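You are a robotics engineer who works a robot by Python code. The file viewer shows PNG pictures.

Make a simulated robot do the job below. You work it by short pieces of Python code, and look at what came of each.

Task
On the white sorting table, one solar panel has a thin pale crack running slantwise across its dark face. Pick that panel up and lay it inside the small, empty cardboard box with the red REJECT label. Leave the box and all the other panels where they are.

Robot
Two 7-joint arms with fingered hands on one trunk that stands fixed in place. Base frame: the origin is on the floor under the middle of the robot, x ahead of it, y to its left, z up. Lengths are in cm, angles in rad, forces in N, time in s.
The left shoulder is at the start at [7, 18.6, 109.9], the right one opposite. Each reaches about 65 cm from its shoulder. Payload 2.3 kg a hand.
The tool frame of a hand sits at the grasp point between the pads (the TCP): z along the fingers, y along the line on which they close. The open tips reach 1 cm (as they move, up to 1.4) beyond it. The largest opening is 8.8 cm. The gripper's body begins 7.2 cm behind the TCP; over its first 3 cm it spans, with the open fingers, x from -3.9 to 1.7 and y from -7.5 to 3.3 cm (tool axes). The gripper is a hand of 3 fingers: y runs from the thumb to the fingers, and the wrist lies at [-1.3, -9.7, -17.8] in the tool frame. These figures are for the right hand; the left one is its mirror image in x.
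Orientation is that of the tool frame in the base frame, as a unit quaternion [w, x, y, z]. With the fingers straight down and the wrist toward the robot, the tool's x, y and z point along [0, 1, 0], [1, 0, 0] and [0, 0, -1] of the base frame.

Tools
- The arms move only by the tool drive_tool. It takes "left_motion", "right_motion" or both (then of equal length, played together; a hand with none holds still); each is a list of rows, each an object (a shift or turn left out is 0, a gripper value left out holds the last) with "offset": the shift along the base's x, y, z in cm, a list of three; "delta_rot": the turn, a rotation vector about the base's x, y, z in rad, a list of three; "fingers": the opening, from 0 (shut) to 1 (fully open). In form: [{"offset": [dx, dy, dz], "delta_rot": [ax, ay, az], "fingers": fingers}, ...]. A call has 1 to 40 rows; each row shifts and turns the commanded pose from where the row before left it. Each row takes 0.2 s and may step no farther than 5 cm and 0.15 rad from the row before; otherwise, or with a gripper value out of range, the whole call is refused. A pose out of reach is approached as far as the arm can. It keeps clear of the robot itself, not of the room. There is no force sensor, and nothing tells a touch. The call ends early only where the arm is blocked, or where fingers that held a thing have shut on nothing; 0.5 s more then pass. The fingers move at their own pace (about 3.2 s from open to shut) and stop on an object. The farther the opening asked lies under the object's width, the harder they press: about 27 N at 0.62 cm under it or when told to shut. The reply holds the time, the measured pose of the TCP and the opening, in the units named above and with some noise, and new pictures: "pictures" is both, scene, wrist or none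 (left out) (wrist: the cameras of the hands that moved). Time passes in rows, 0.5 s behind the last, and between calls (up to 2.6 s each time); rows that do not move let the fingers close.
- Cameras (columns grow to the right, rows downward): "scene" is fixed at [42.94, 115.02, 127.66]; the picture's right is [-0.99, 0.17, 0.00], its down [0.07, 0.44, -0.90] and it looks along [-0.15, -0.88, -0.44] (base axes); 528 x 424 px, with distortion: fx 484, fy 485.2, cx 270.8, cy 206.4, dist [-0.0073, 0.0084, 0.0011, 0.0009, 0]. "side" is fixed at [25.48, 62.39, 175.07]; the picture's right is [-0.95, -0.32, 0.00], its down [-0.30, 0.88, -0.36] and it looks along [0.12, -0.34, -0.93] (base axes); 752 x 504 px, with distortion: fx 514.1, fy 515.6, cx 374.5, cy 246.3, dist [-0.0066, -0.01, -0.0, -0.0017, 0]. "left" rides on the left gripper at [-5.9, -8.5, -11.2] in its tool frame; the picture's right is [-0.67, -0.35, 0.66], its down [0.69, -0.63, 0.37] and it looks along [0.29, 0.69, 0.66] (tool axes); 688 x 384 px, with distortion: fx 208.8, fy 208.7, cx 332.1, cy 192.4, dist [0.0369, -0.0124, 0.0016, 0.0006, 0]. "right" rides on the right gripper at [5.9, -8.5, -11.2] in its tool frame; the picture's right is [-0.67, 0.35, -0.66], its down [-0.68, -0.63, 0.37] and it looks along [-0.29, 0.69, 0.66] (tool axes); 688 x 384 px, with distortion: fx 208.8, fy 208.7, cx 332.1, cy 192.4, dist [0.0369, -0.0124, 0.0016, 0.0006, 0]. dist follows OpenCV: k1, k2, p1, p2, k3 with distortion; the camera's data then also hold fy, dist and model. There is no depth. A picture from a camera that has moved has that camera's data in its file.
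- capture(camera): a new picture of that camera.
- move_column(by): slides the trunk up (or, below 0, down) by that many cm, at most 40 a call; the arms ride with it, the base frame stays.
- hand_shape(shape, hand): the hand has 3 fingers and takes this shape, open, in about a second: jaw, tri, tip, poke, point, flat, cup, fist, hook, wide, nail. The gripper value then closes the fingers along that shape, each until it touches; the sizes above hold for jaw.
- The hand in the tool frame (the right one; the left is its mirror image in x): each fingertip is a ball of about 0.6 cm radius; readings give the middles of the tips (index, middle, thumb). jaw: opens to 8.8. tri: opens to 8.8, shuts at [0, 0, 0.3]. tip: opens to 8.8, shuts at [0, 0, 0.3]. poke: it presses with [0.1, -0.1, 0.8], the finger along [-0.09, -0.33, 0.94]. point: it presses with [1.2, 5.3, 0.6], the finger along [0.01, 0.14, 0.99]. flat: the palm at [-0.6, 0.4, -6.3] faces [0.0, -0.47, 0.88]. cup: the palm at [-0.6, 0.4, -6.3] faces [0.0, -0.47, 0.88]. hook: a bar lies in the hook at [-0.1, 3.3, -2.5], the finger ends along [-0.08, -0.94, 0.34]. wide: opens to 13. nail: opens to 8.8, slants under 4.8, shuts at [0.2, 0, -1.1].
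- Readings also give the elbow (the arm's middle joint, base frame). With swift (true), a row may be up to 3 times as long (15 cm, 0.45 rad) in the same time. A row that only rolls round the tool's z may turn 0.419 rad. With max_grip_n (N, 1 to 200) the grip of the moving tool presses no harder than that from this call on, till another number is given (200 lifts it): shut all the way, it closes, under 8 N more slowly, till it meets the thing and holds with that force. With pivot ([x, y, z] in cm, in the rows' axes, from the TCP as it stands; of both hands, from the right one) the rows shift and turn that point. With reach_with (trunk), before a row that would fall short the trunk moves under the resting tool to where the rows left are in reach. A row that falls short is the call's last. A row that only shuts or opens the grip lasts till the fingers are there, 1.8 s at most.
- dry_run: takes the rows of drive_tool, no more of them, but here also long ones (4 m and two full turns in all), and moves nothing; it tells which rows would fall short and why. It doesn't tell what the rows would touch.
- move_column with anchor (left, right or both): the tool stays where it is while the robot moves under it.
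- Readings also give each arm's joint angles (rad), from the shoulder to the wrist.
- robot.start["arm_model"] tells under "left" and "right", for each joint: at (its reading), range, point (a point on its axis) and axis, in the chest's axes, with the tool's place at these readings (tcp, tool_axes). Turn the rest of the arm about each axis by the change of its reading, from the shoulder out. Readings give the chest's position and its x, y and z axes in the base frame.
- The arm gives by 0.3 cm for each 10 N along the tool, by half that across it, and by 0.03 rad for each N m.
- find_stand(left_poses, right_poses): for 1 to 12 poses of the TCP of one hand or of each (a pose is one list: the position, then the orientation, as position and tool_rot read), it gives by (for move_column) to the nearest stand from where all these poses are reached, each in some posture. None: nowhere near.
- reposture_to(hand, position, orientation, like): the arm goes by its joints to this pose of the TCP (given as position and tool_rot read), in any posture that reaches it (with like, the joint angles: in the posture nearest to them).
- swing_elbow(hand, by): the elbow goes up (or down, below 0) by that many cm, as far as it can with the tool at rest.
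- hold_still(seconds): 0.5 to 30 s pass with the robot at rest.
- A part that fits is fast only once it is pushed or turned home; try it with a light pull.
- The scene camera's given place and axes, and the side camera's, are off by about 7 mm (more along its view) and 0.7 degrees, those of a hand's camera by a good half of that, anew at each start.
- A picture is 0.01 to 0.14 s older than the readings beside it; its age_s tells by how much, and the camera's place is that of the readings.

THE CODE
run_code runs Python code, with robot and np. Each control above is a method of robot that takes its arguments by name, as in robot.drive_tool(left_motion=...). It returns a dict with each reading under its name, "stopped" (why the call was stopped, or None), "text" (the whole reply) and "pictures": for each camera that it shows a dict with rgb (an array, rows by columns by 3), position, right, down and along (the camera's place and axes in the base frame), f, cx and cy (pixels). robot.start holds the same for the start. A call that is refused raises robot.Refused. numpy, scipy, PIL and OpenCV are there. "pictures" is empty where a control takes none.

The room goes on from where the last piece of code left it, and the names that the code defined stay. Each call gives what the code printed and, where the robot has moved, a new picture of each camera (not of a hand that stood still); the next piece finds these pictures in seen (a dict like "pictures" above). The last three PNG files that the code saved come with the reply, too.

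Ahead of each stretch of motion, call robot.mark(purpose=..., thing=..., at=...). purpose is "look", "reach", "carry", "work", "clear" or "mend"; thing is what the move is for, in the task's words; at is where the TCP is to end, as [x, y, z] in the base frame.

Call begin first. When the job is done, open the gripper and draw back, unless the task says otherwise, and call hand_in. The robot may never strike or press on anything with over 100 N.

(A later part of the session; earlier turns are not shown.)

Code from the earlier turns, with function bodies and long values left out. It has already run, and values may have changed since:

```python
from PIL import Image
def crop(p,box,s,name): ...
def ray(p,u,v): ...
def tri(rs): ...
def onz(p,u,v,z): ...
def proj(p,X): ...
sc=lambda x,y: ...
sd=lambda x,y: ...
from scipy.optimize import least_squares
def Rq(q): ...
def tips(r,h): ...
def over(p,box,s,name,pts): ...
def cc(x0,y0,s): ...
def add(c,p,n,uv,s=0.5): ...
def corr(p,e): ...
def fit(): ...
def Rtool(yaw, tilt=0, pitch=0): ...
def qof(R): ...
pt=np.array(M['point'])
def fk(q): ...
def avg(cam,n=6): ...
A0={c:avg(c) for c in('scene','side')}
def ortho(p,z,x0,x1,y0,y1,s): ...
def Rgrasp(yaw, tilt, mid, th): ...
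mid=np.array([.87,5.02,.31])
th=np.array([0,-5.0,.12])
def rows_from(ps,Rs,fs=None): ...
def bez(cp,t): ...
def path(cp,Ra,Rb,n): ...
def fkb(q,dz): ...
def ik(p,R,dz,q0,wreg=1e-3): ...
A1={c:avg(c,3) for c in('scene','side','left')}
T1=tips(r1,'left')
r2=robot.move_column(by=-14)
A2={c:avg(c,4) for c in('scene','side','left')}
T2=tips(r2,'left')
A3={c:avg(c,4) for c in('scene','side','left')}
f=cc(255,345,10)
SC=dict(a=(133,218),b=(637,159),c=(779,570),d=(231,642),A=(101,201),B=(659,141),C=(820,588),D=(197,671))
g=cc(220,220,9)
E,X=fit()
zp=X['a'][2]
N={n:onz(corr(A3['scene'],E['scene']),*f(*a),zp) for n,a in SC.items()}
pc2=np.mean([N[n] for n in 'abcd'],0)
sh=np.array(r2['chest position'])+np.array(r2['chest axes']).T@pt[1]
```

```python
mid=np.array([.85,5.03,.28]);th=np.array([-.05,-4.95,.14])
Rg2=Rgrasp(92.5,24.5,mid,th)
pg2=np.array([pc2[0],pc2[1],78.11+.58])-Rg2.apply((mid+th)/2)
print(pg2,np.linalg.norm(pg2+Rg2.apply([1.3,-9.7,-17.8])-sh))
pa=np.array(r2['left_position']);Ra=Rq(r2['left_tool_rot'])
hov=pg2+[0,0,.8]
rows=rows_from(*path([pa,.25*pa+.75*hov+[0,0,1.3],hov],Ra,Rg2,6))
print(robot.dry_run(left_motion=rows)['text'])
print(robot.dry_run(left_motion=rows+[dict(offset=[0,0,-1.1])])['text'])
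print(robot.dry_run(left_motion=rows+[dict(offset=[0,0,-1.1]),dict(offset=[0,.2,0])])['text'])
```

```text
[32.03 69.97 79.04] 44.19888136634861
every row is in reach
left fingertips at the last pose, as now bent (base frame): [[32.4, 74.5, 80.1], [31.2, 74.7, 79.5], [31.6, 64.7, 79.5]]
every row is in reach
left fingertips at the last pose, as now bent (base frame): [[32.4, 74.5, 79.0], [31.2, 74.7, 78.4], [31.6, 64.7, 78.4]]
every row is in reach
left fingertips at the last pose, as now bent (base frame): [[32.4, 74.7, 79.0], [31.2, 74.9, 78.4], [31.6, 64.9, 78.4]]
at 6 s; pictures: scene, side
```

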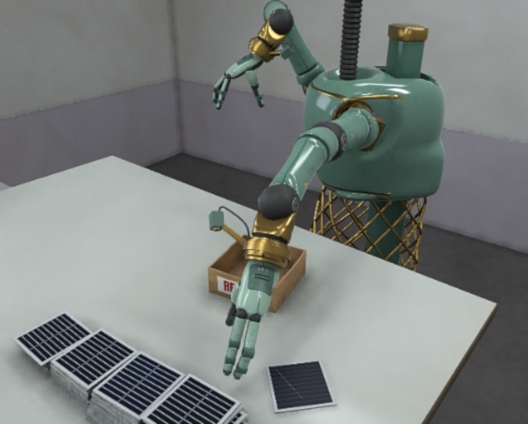

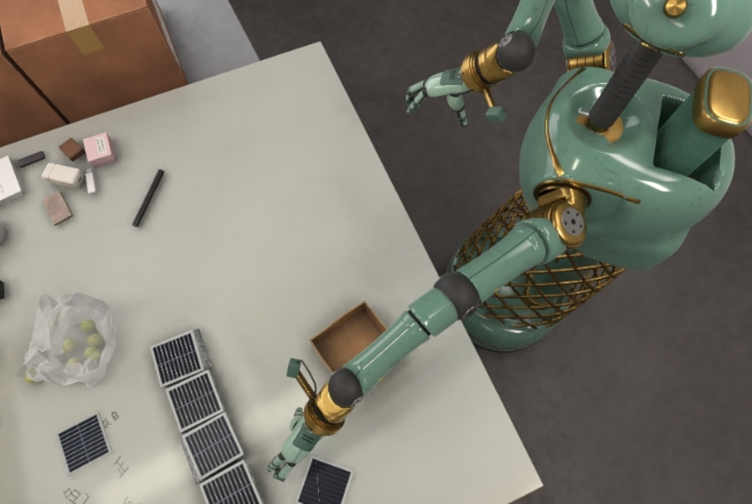

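```python
robot.mark(purpose='reach',thing='cracked solar panel',at=[float(v) for v in pg2])
r3=robot.drive_tool(left_motion=rows)
def show(r):
    print(r['stopped'],r['clock'],r['left_position'],r['left_tool_rot'],r['left_width'],r['left_fingertips'],r['left_joint angles'],r['chest position']);print(tips(r,'left'))
show(r3)
A4={c:avg(c,4) for c in('scene','left')}
T3=tips(r3,'left')
over(corr(A4['left'],E['left']),(280,150,480,350),5,'a.png',list(N.values())+list(T3))
over(corr(A4['scene'],E['scene']),(250,324,350,424),9,'b.png',list(N.values())+list(T3))
```

```text
None 7.3 [31.84, 70.02, 79.75] [0.21, 0.02, 0.977, 0.019] 8.77 [[-0.52, 4.92, 0.15], [0.85, 5.03, 0.28], [-0.05, -4.95, 0.14]] [2.15, 1.164, -0.438, 0.489, 0.059, -0.51, 0.393] [0.27, 0.46, 95.96]
[[32.53 74.91 80.05]
 [31.34 75.09 79.38]
 [31.79 65.08 79.42]]
at 7 s; pictures: scene, left, side, a.png, b.png
```

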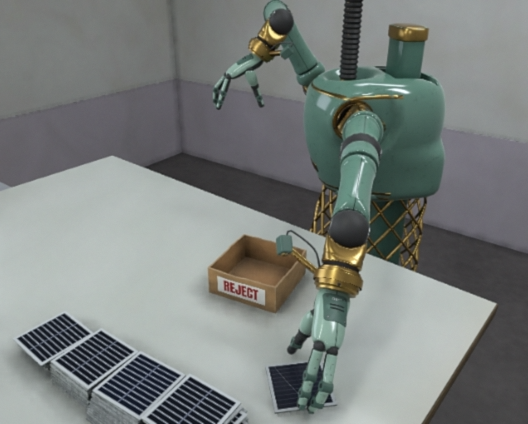

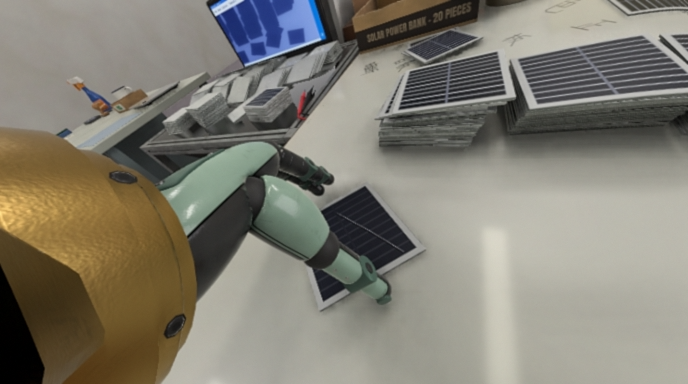

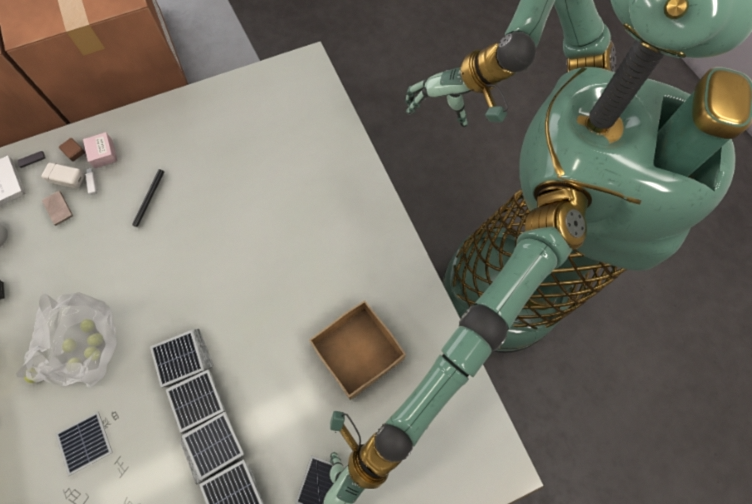

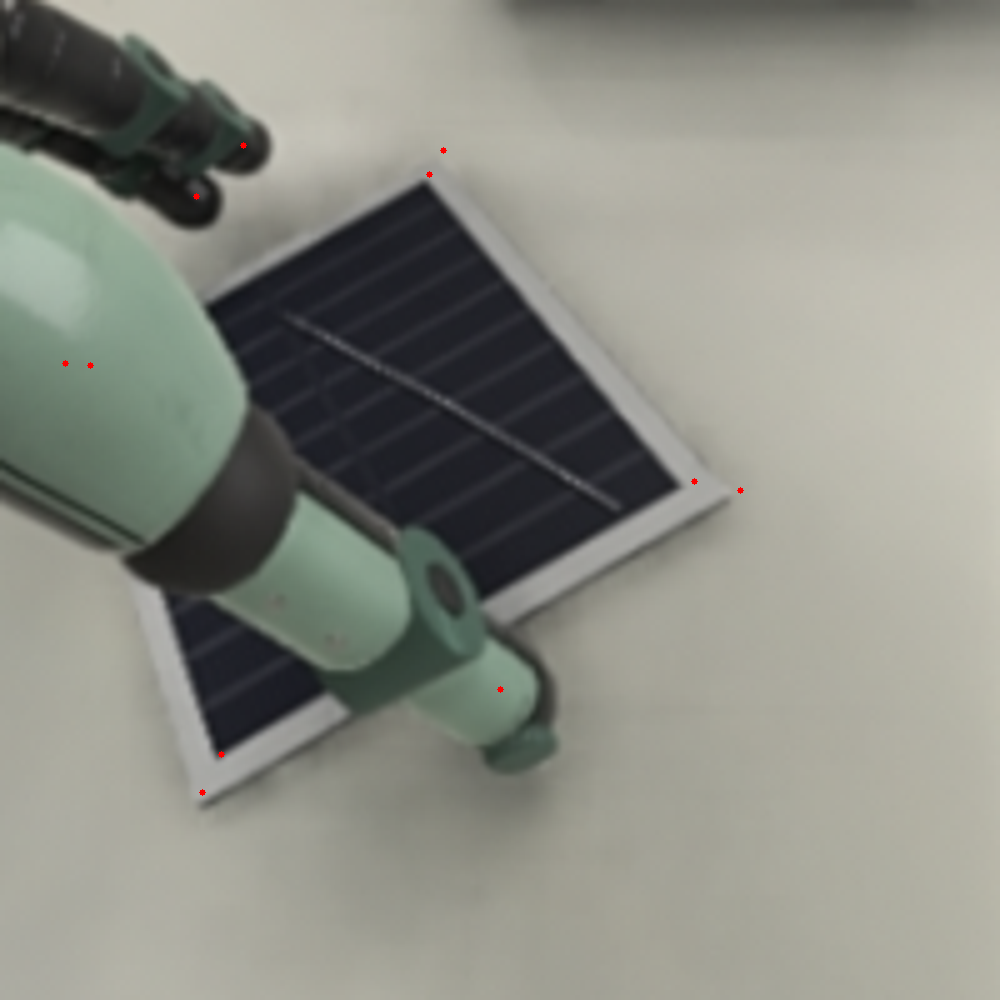

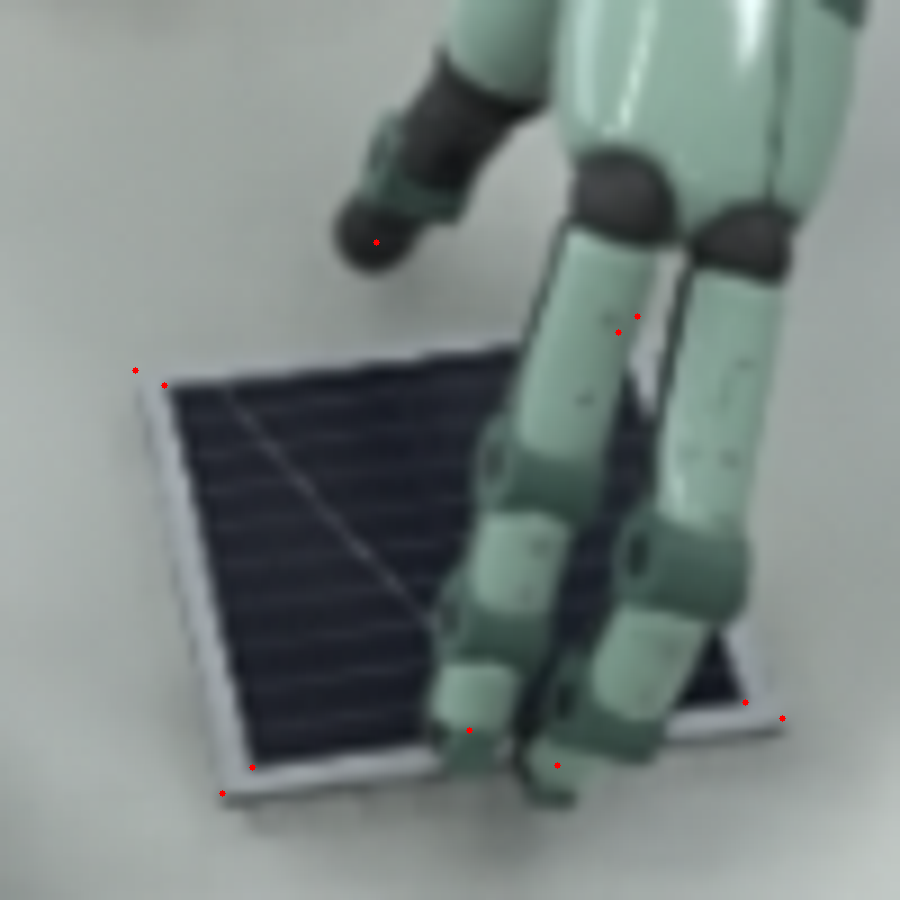

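```python
g=cc(280,150,5)
for n,a in dict(a=(682,487),b=(219,759),d=(426,179),B=(199,800)).items(): add('left',A4['left'],n+'_2',g(*a),.4)
f=cc(250,324,9);add('scene',A4['scene'],T3[2],f(372,233),.4)
import io,contextlib
with contextlib.redirect_stdout(io.StringIO()) as o: E,X=fit()
print('\n'.join(l for l in o.getvalue().split('\n') if '_2' in l or l[:3] in('cos','res','lef','sce')))
```

```text
cost 27.43004835668204 zt,zp [78.05 78.3 ] [0.12 0.08]
scene [-0.11  0.19 -0.37] [-0.38 -0.32 -0.54]
left [-0.42  0.22 -0.33] [-0.71 -0.14 -0.19]
B_2 [27.81 66.16 78.32] [0.05 0.06 0.09]
a_2 [35.23 66.52 78.34] [0.05 0.06 0.09]
b_2 [28.22 66.48 78.34] [0.05 0.06 0.09]
d_2 [35.19 73.67 78.31] [0.05 0.07 0.08]
res left b_2 [0.55 2.36]
at 7 s; pictures: none, as the robot has not moved
```

```python
r4=robot.drive_tool(left_motion=[dict(offset=[.1,0,-.55]),dict(offset=[.05,0,-.35])])
show(r4)
def look(r,extra=[]):
    A={c:avg(c,2) for c in('scene','left')}
    T=tips(r,'left')
    over(corr(A['left'],E['left']),(280,150,480,350),5,'a.png',list(T)+extra)
    u,v=proj(corr(A['scene'],E['scene']),np.array(r['left_position']))[0].astype(int);v=min(v,374)
    over(corr(A['scene'],E['scene']),(u-55,v-55,u+55,v+50),9,'b.png',list(T)+extra)
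    return A
A5=look(r4)
```

```text
None 8.1 [32.2, 69.93, 79.09] [0.211, 0.02, 0.977, 0.02] 8.78 [[-0.52, 4.92, 0.15], [0.85, 5.03, 0.28], [-0.05, -4.95, 0.14]] [2.049, 1.173, -0.365, 0.445, 0.084, -0.511, 0.387] [0.29, 0.46, 95.92]
[[32.89 74.82 79.4 ]
 [31.7  75.   78.72]
 [32.15 64.99 78.75]]
at 8 s; pictures: scene, left, side, a.png, b.png
```

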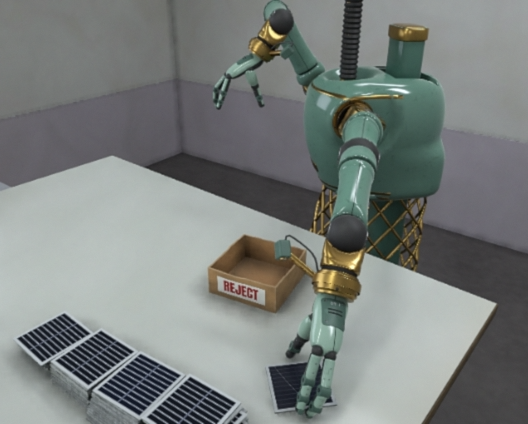

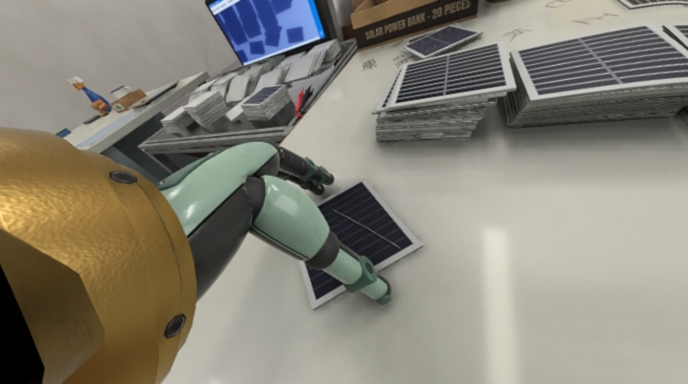

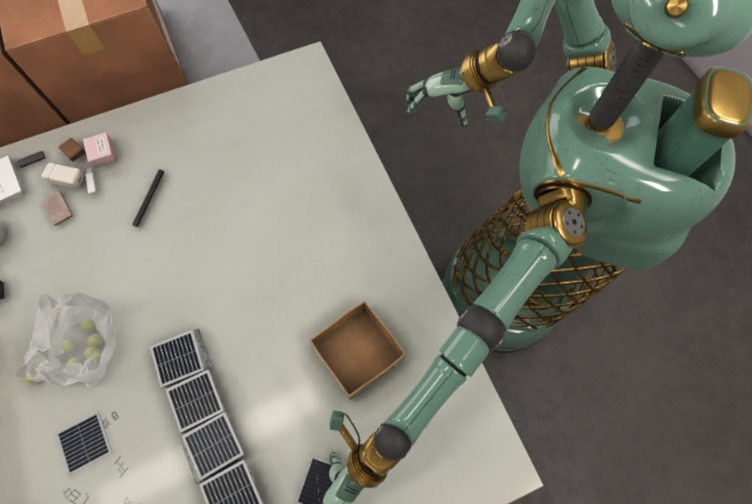

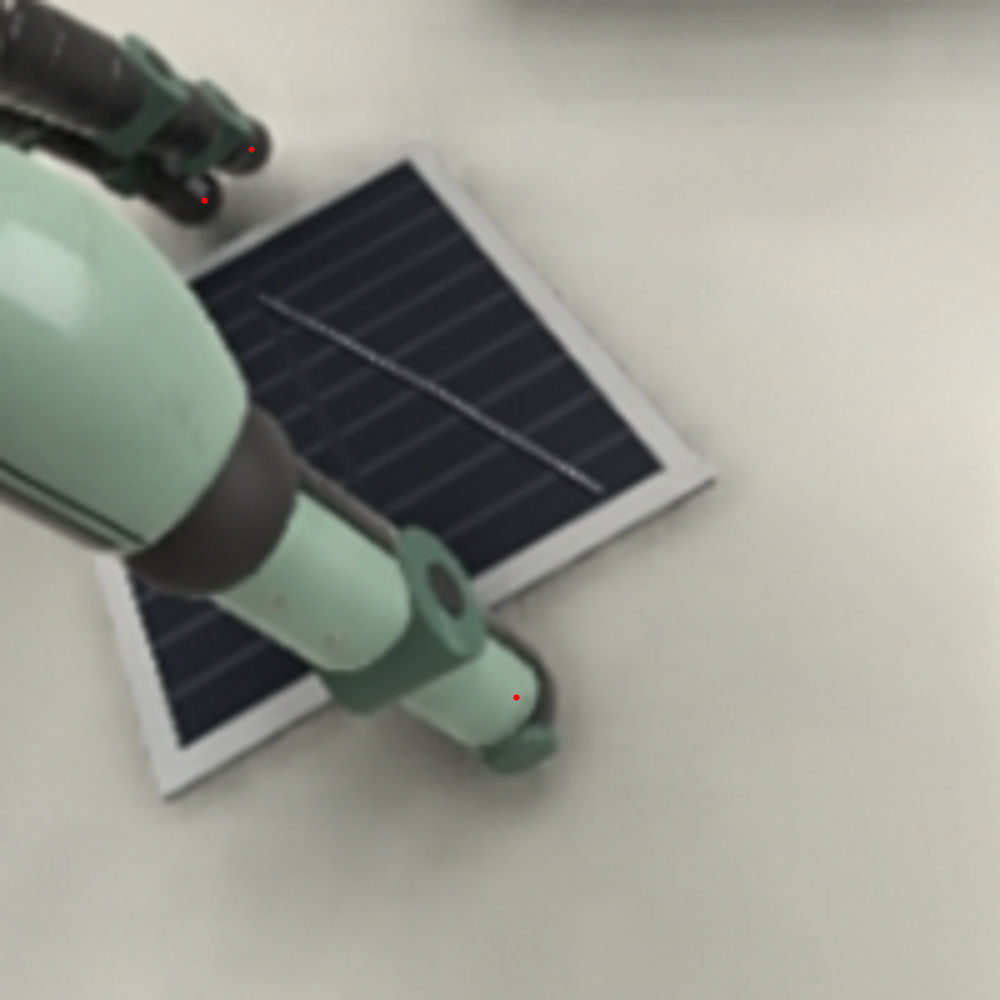

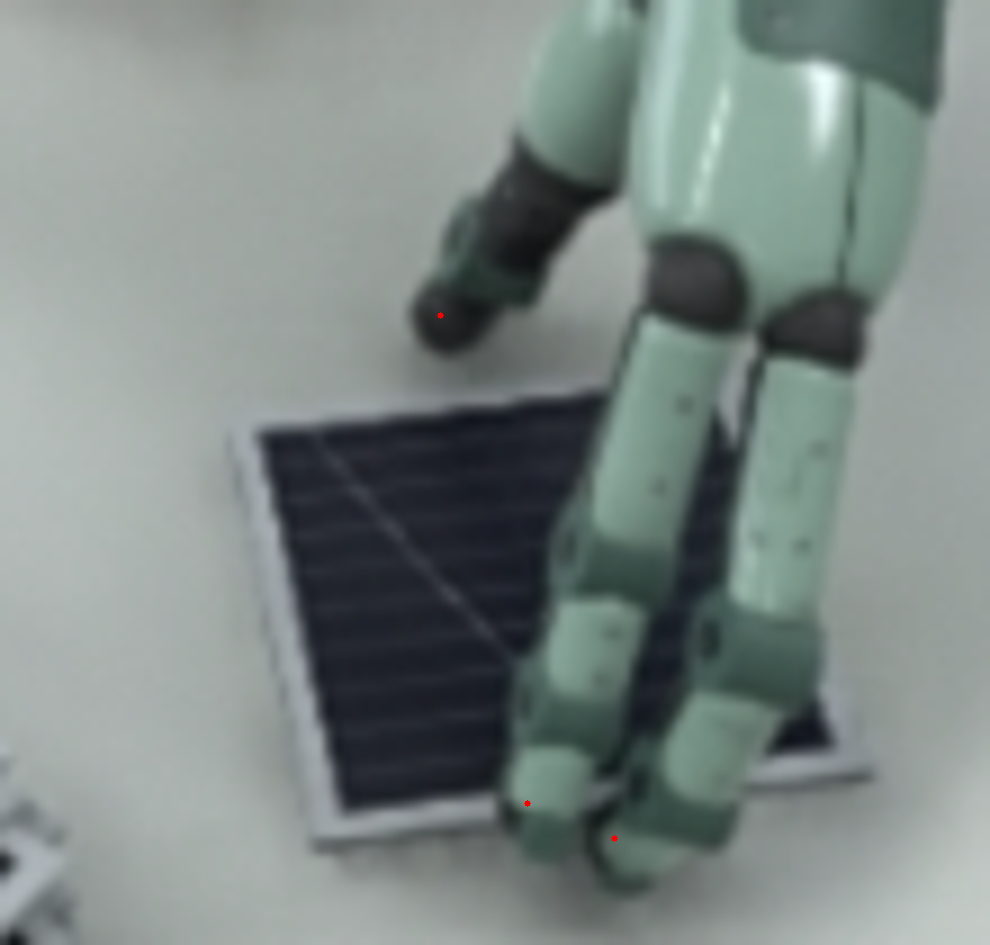

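```python
r5=robot.drive_tool(left_motion=[dict(fingers=0.79),dict()],max_grip_n=8)
show(r5);A6=look(r5)
```

```text
None 9.6 [31.96, 69.92, 79.1] [0.211, 0.02, 0.977, 0.02] 6.6 [[-0.52, 3.53, 0.4], [0.8, 4.22, 0.35], [-0.12, -3.48, 0.34]] [2.046, 1.175, -0.361, 0.44, 0.084, -0.517, 0.386] [0.25, 0.22, 95.9]
[[32.71 73.43 79.12]
 [31.51 74.18 78.65]
 [32.1  66.45 78.67]]
at 10 s; pictures: scene, left, side, a.png, b.png
```

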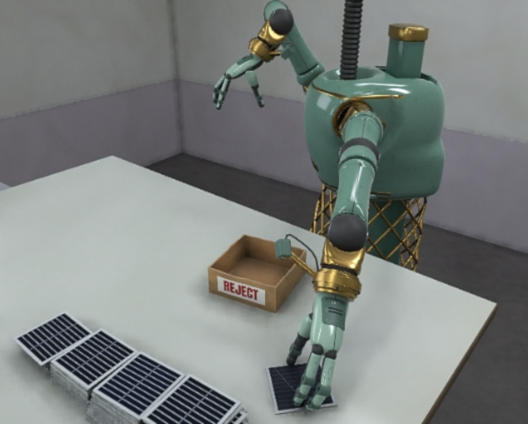

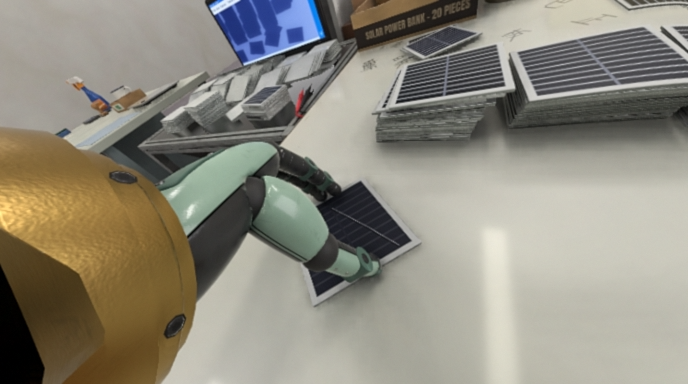

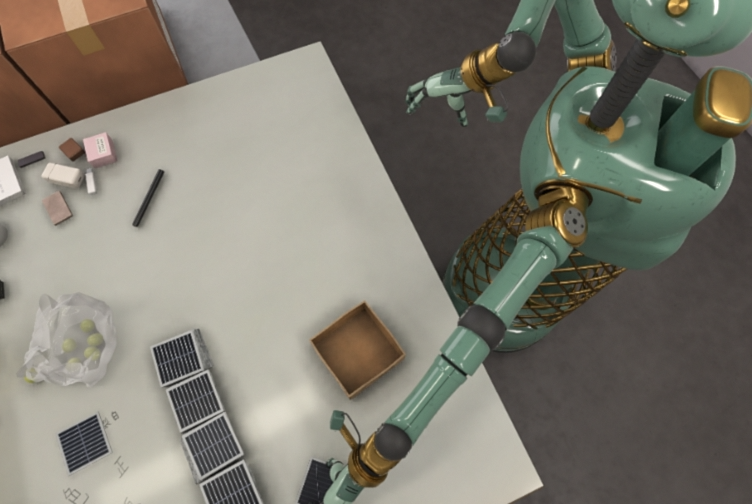

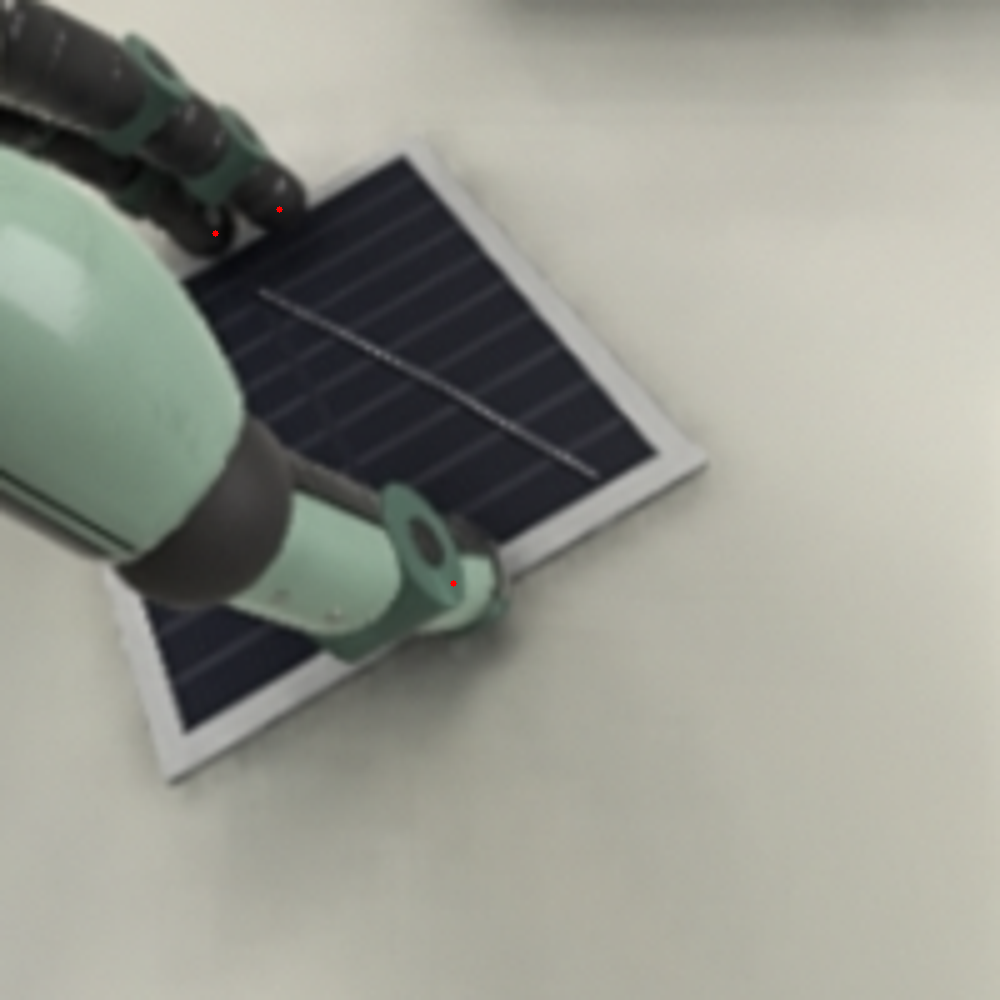

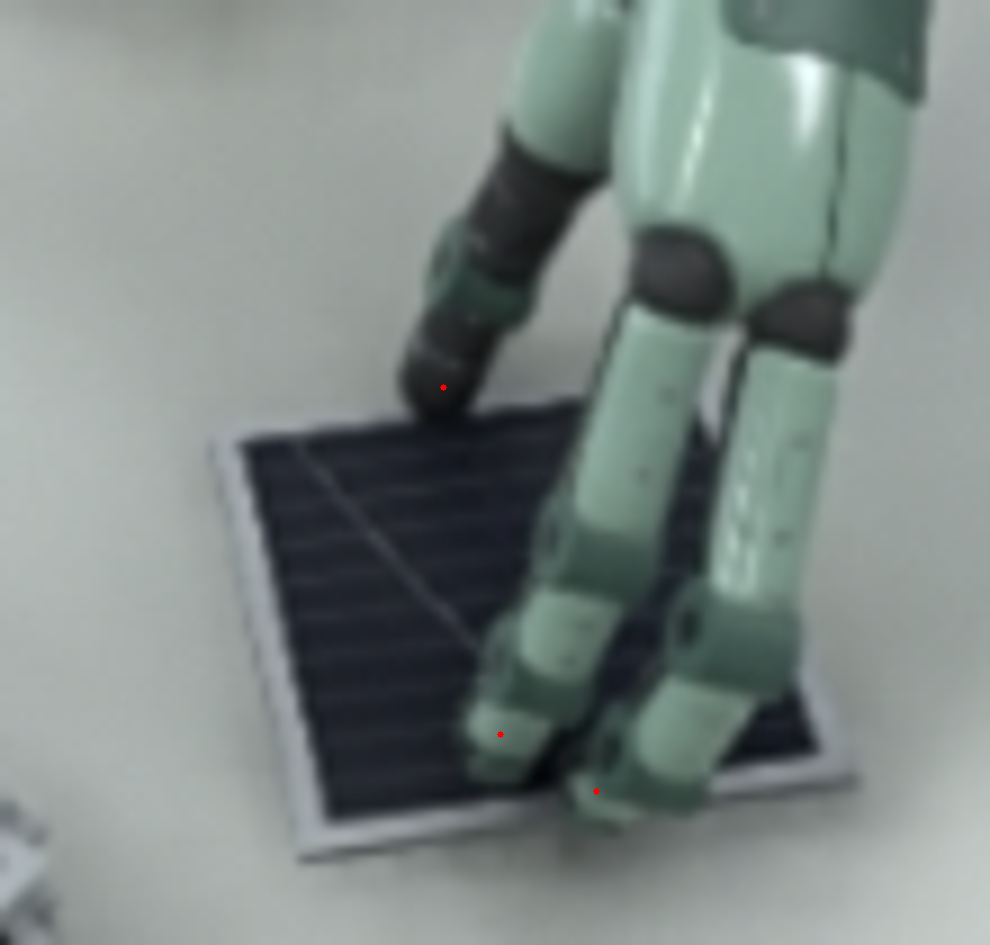

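```python
bc=np.mean([X[n] for n in('b1','b2','b3','b4')],0)
robot.mark(purpose='carry',thing='cracked solar panel',at=[float(bc[0]),float(bc[1]),79.5])
r6=robot.drive_tool(left_motion=[dict(offset=[0,0,.4]),dict(offset=[0,-.15,.5]),dict(offset=[0,-.3,.6])])
show(r6);A7=look(r6)
```

```text
None 10.9 [32.06, 69.67, 80.35] [0.21, 0.019, 0.977, 0.019] 7.06 [[-0.46, 4.15, 0.41], [0.89, 4.13, 0.32], [-0.04, -4.24, 0.32]] [2.278, 1.129, -0.543, 0.593, 0.033, -0.468, 0.414] [0.25, 0.47, 95.97]
[[32.77 73.81 80.35]
 [31.5  73.84 79.88]
 [32.1  65.44 79.88]]
at 11 s; pictures: scene, left, side, a.png, b.png
```

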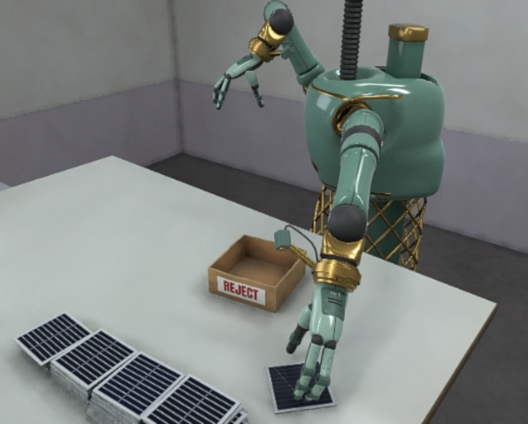

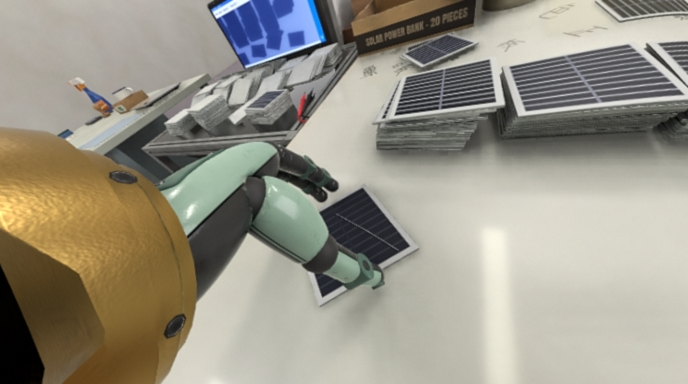

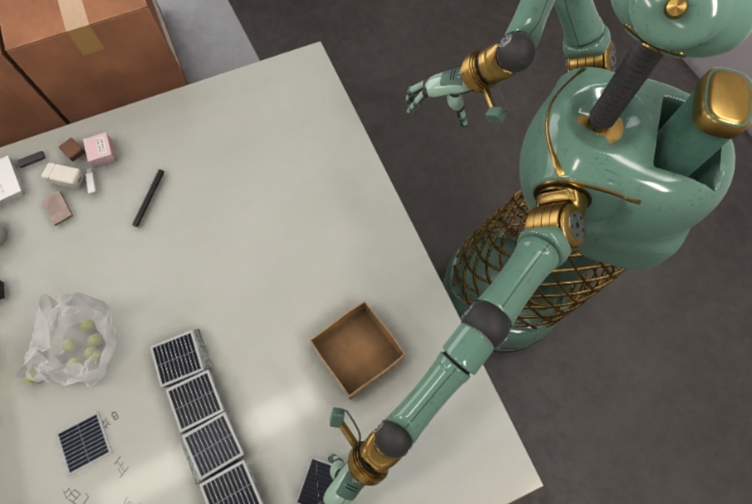

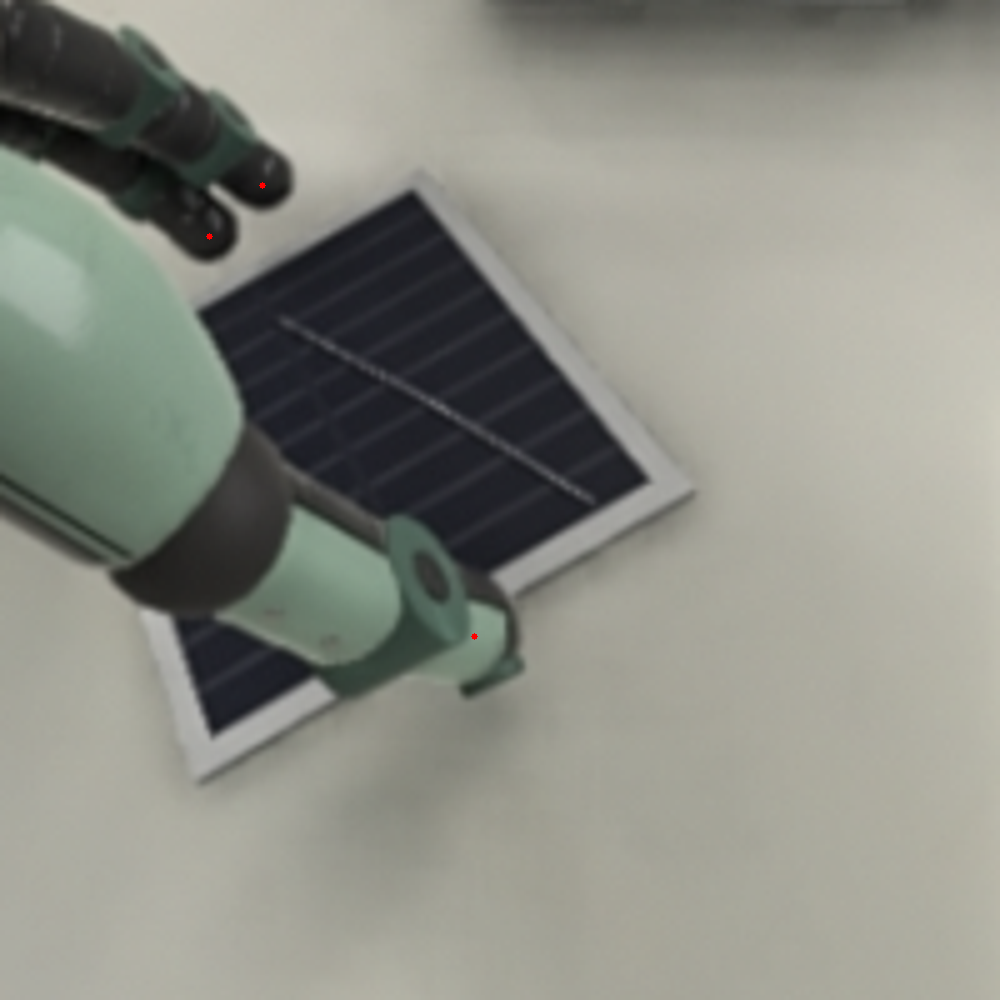

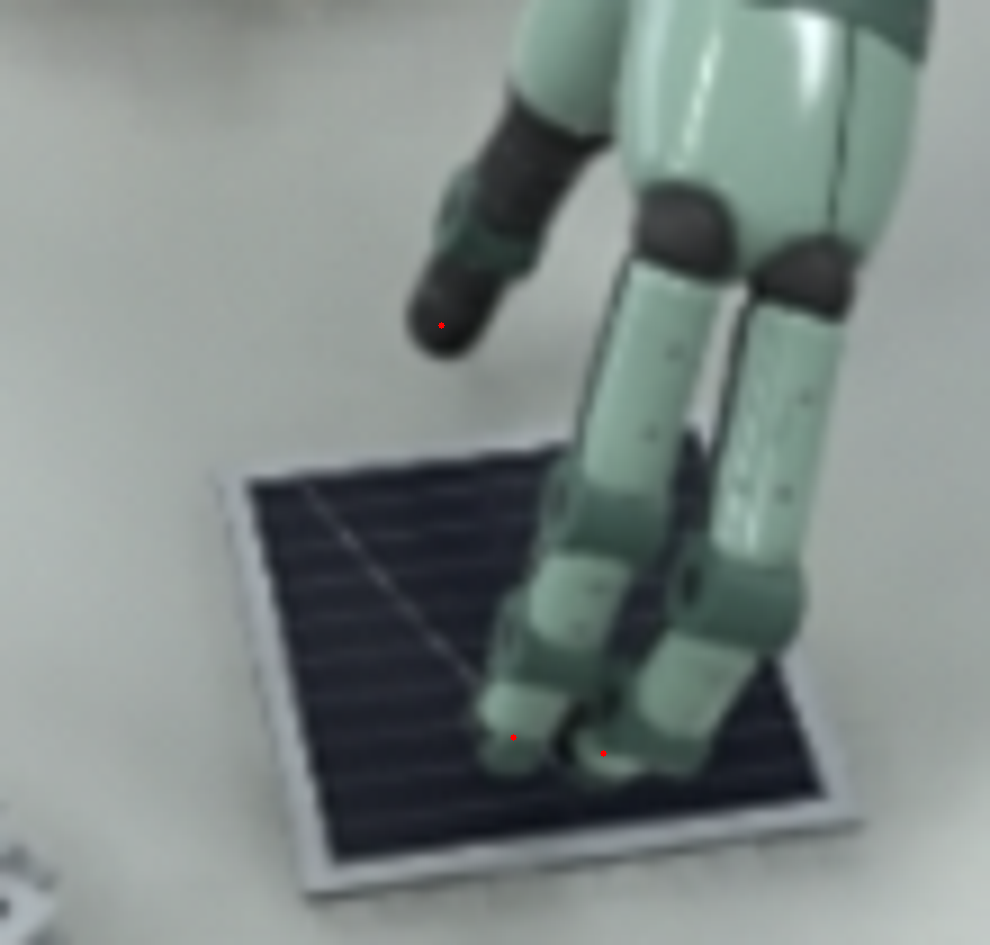

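```python
A8={c:avg(c,8) for c in('scene','left','right','side')}
def cr(p,box,s,gam=1):
    im=Image.fromarray((255*(p['rgb']/255.)**gam).astype(np.uint8)).crop(box)
    return np.array(im.resize((im.width*s,im.height*s),Image.LANCZOS))
Image.fromarray(np.hstack([cr(A4['left'],(355,265,400,310),11,.7),cr(A8['left'],(348,250,393,295),11,.7),cr(A6['left'],(345,242,390,287),11,.7)])).save('a.png')
Image.fromarray(np.hstack([cr(A0['scene'],(325,80,360,128),18,.6),cr(A0['scene'],(385,80,420,128),18,.6)])).save('b.png')
Image.fromarray(cr(A8['side'],(398,75,478,135),14,.7)).save('c.png')
```

```text
at 11 s; pictures: a.png, b.png, c.png
```

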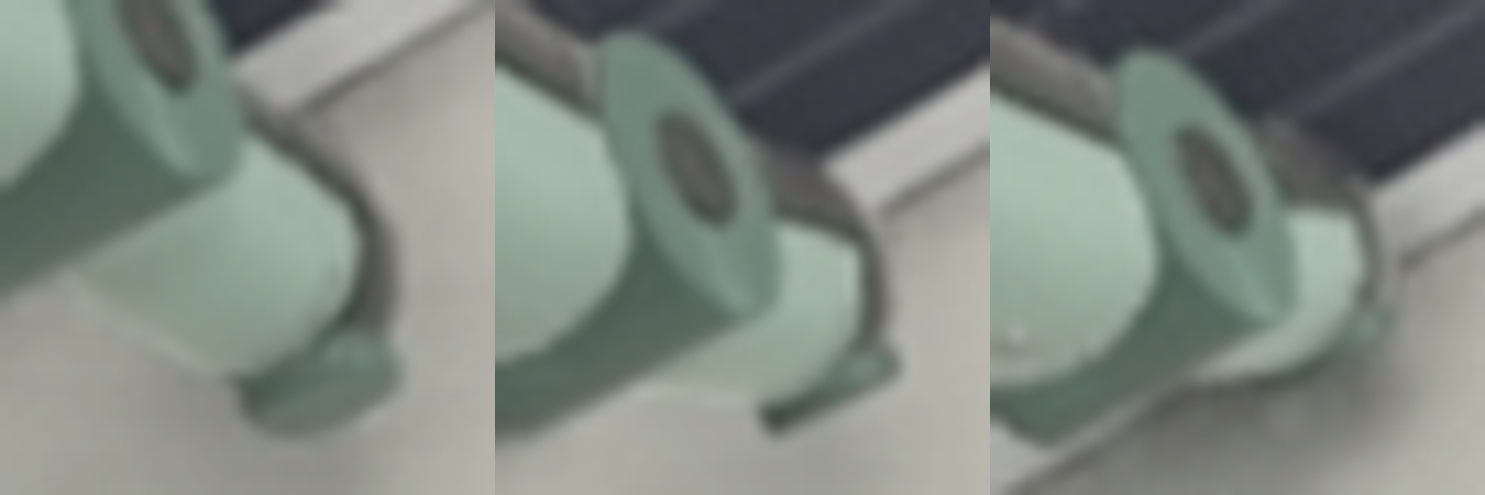

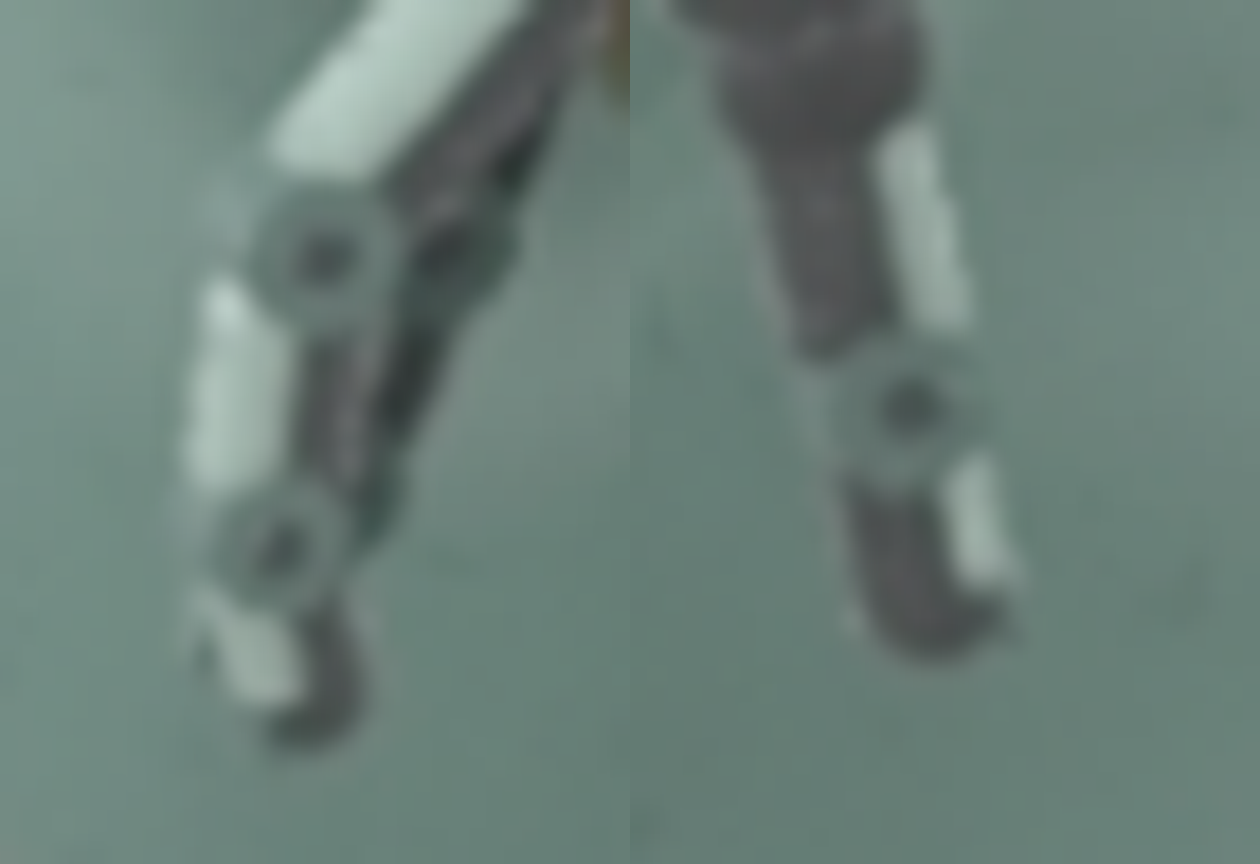

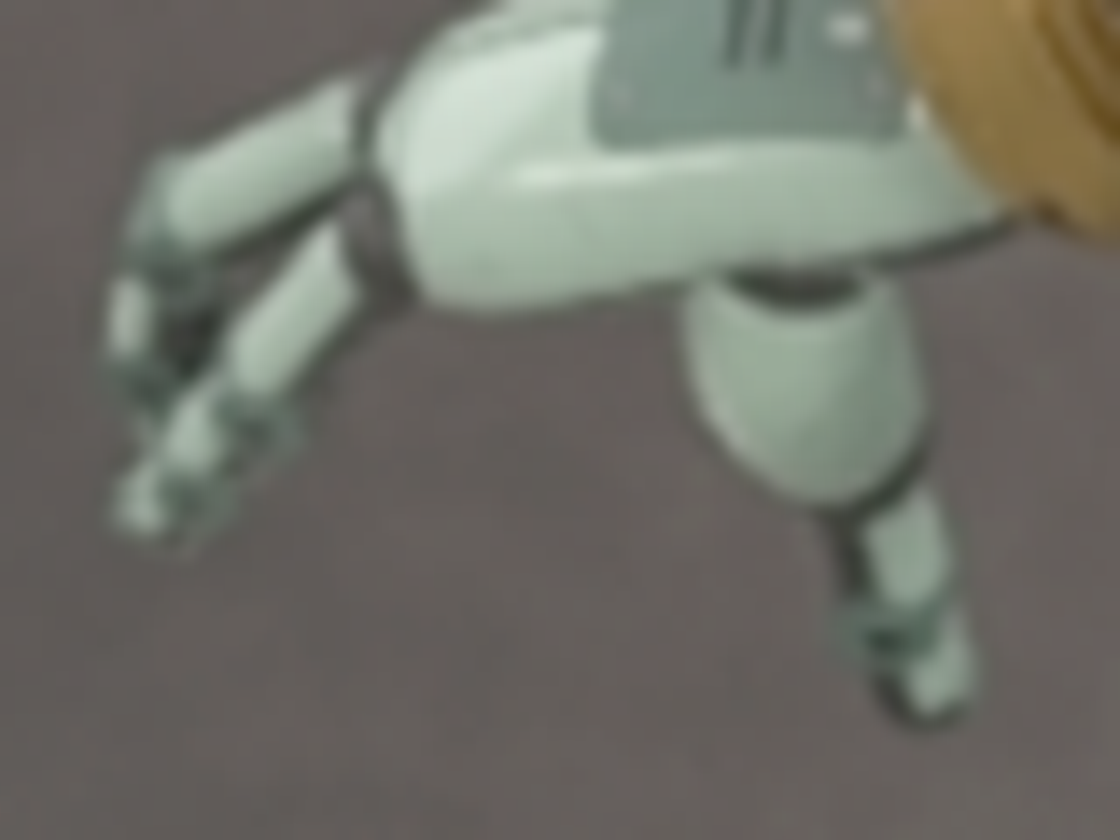

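```python
def panel_pose(p,c,guess,z=78.28,name=None):
    # fit the dark face (7.1 cm square) to the edges in a rectified picture
    q=corr(p,E[c]);g=p['rgb'].astype(np.float32).mean(2)
    from scipy.ndimage import map_coordinates as mc
    x=np.array(guess,float)
    for it in range(4):
        Aa=[];b=[]
        for k in range(4):
            a=np.radians(x[2]+90*k);n=np.array([np.cos(a),np.sin(a)]);t=np.array([-n[1],n[0]])
            for s in np.linspace(-3.2,3.2,33):
                d=np.linspace(-.5,.5,41)
                pts=x[:2]+np.outer(3.55+d,n)+s*t
                uv=proj(q,np.c_[pts,np.full(len(d),z)]);v=mc(g,[uv[:,1],uv[:,0]],order=1)
                if v[:4].mean()<62 and v[-10:].max()>130:
                    h=(v[:4].mean()+v.max())/2;i=np.argmax(v>h)
                    if i>0: Aa.append([n[0],n[1],-s]);b.append(d[i-1]+(h-v[i-1])/(v[i]-v[i-1])*.025)
        Aa=np.array(Aa);b=np.array(b)
        s_=least_squares(lambda u:Aa@u-b,np.zeros(3),loss='cauchy',f_scale=.04).x
        x+=[s_[0],s_[1],np.degrees(s_[2])]
    return x,len(b),np.median(np.abs(Aa@s_-b))
for nm,A in(('before',A4),('squeezed',A6),('now',A8)):
    for c in('scene','left'): print(nm,c,panel_pose(A[c],c,[31.75,70.15,90.2]))
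```

```text
before scene (array([31.7 , 70.06, 90.16]), 83, np.float64(0.017982547439070854))
before left (array([31.66, 70.09, 90.5 ]), 89, np.float64(0.010929977472752522))
squeezed scene (array([31.7 , 70.21, 90.49]), 67, np.float64(0.02079641877512295))
squeezed left (array([31.69, 70.28, 90.7 ]), 72, np.float64(0.007961924384909107))
now scene (array([31.73, 70.17, 90.04]), 103, np.float64(0.016428706554965644))
now left (array([31.78, 70.35, 90.24]), 83, np.float64(0.012758984093213539))
at 11 s; pictures: none, as the robot has not moved
```

```python
robot.mark(purpose='mend',thing='cracked solar panel',at=[32.0,70.2,79.1])
r7=robot.drive_tool(left_motion=[dict(offset=[-.05,.3,-.15],fingers=.96),dict(offset=[-.05,.2,-.25]),dict(offset=[0,.1,-.35]),dict(offset=[0,0,-.4]),dict(offset=[0,0,-.3]),dict(),dict(fingers=.62)],max_grip_n=8)
show(r7);A9=look(r7)
for c in('scene','left'): print(c,panel_pose(A9[c],c,[31.75,70.25,90.2]))
```

```text
None 13.3 [32.06, 70.02, 79.17] [0.211, 0.02, 0.977, 0.021] 5.99 [[-0.55, 3.3, 0.43], [0.89, 4.13, 0.32], [-0.14, -3.53, 0.27]] [1.963, 1.182, -0.305, 0.375, 0.105, -0.55, 0.384] [0.24, 0.27, 95.95]
[[32.84 73.3  79.17]
 [31.51 74.2  78.72]
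 [32.19 66.5  78.81]]
scene (array([31.74, 70.27, 90.99]), 67, np.float64(0.018246914271979657))
left (array([31.75, 70.37, 91.37]), 70, np.float64(0.01129044149847391))
at 13 s; pictures: scene, left, side, a.png, b.png
```

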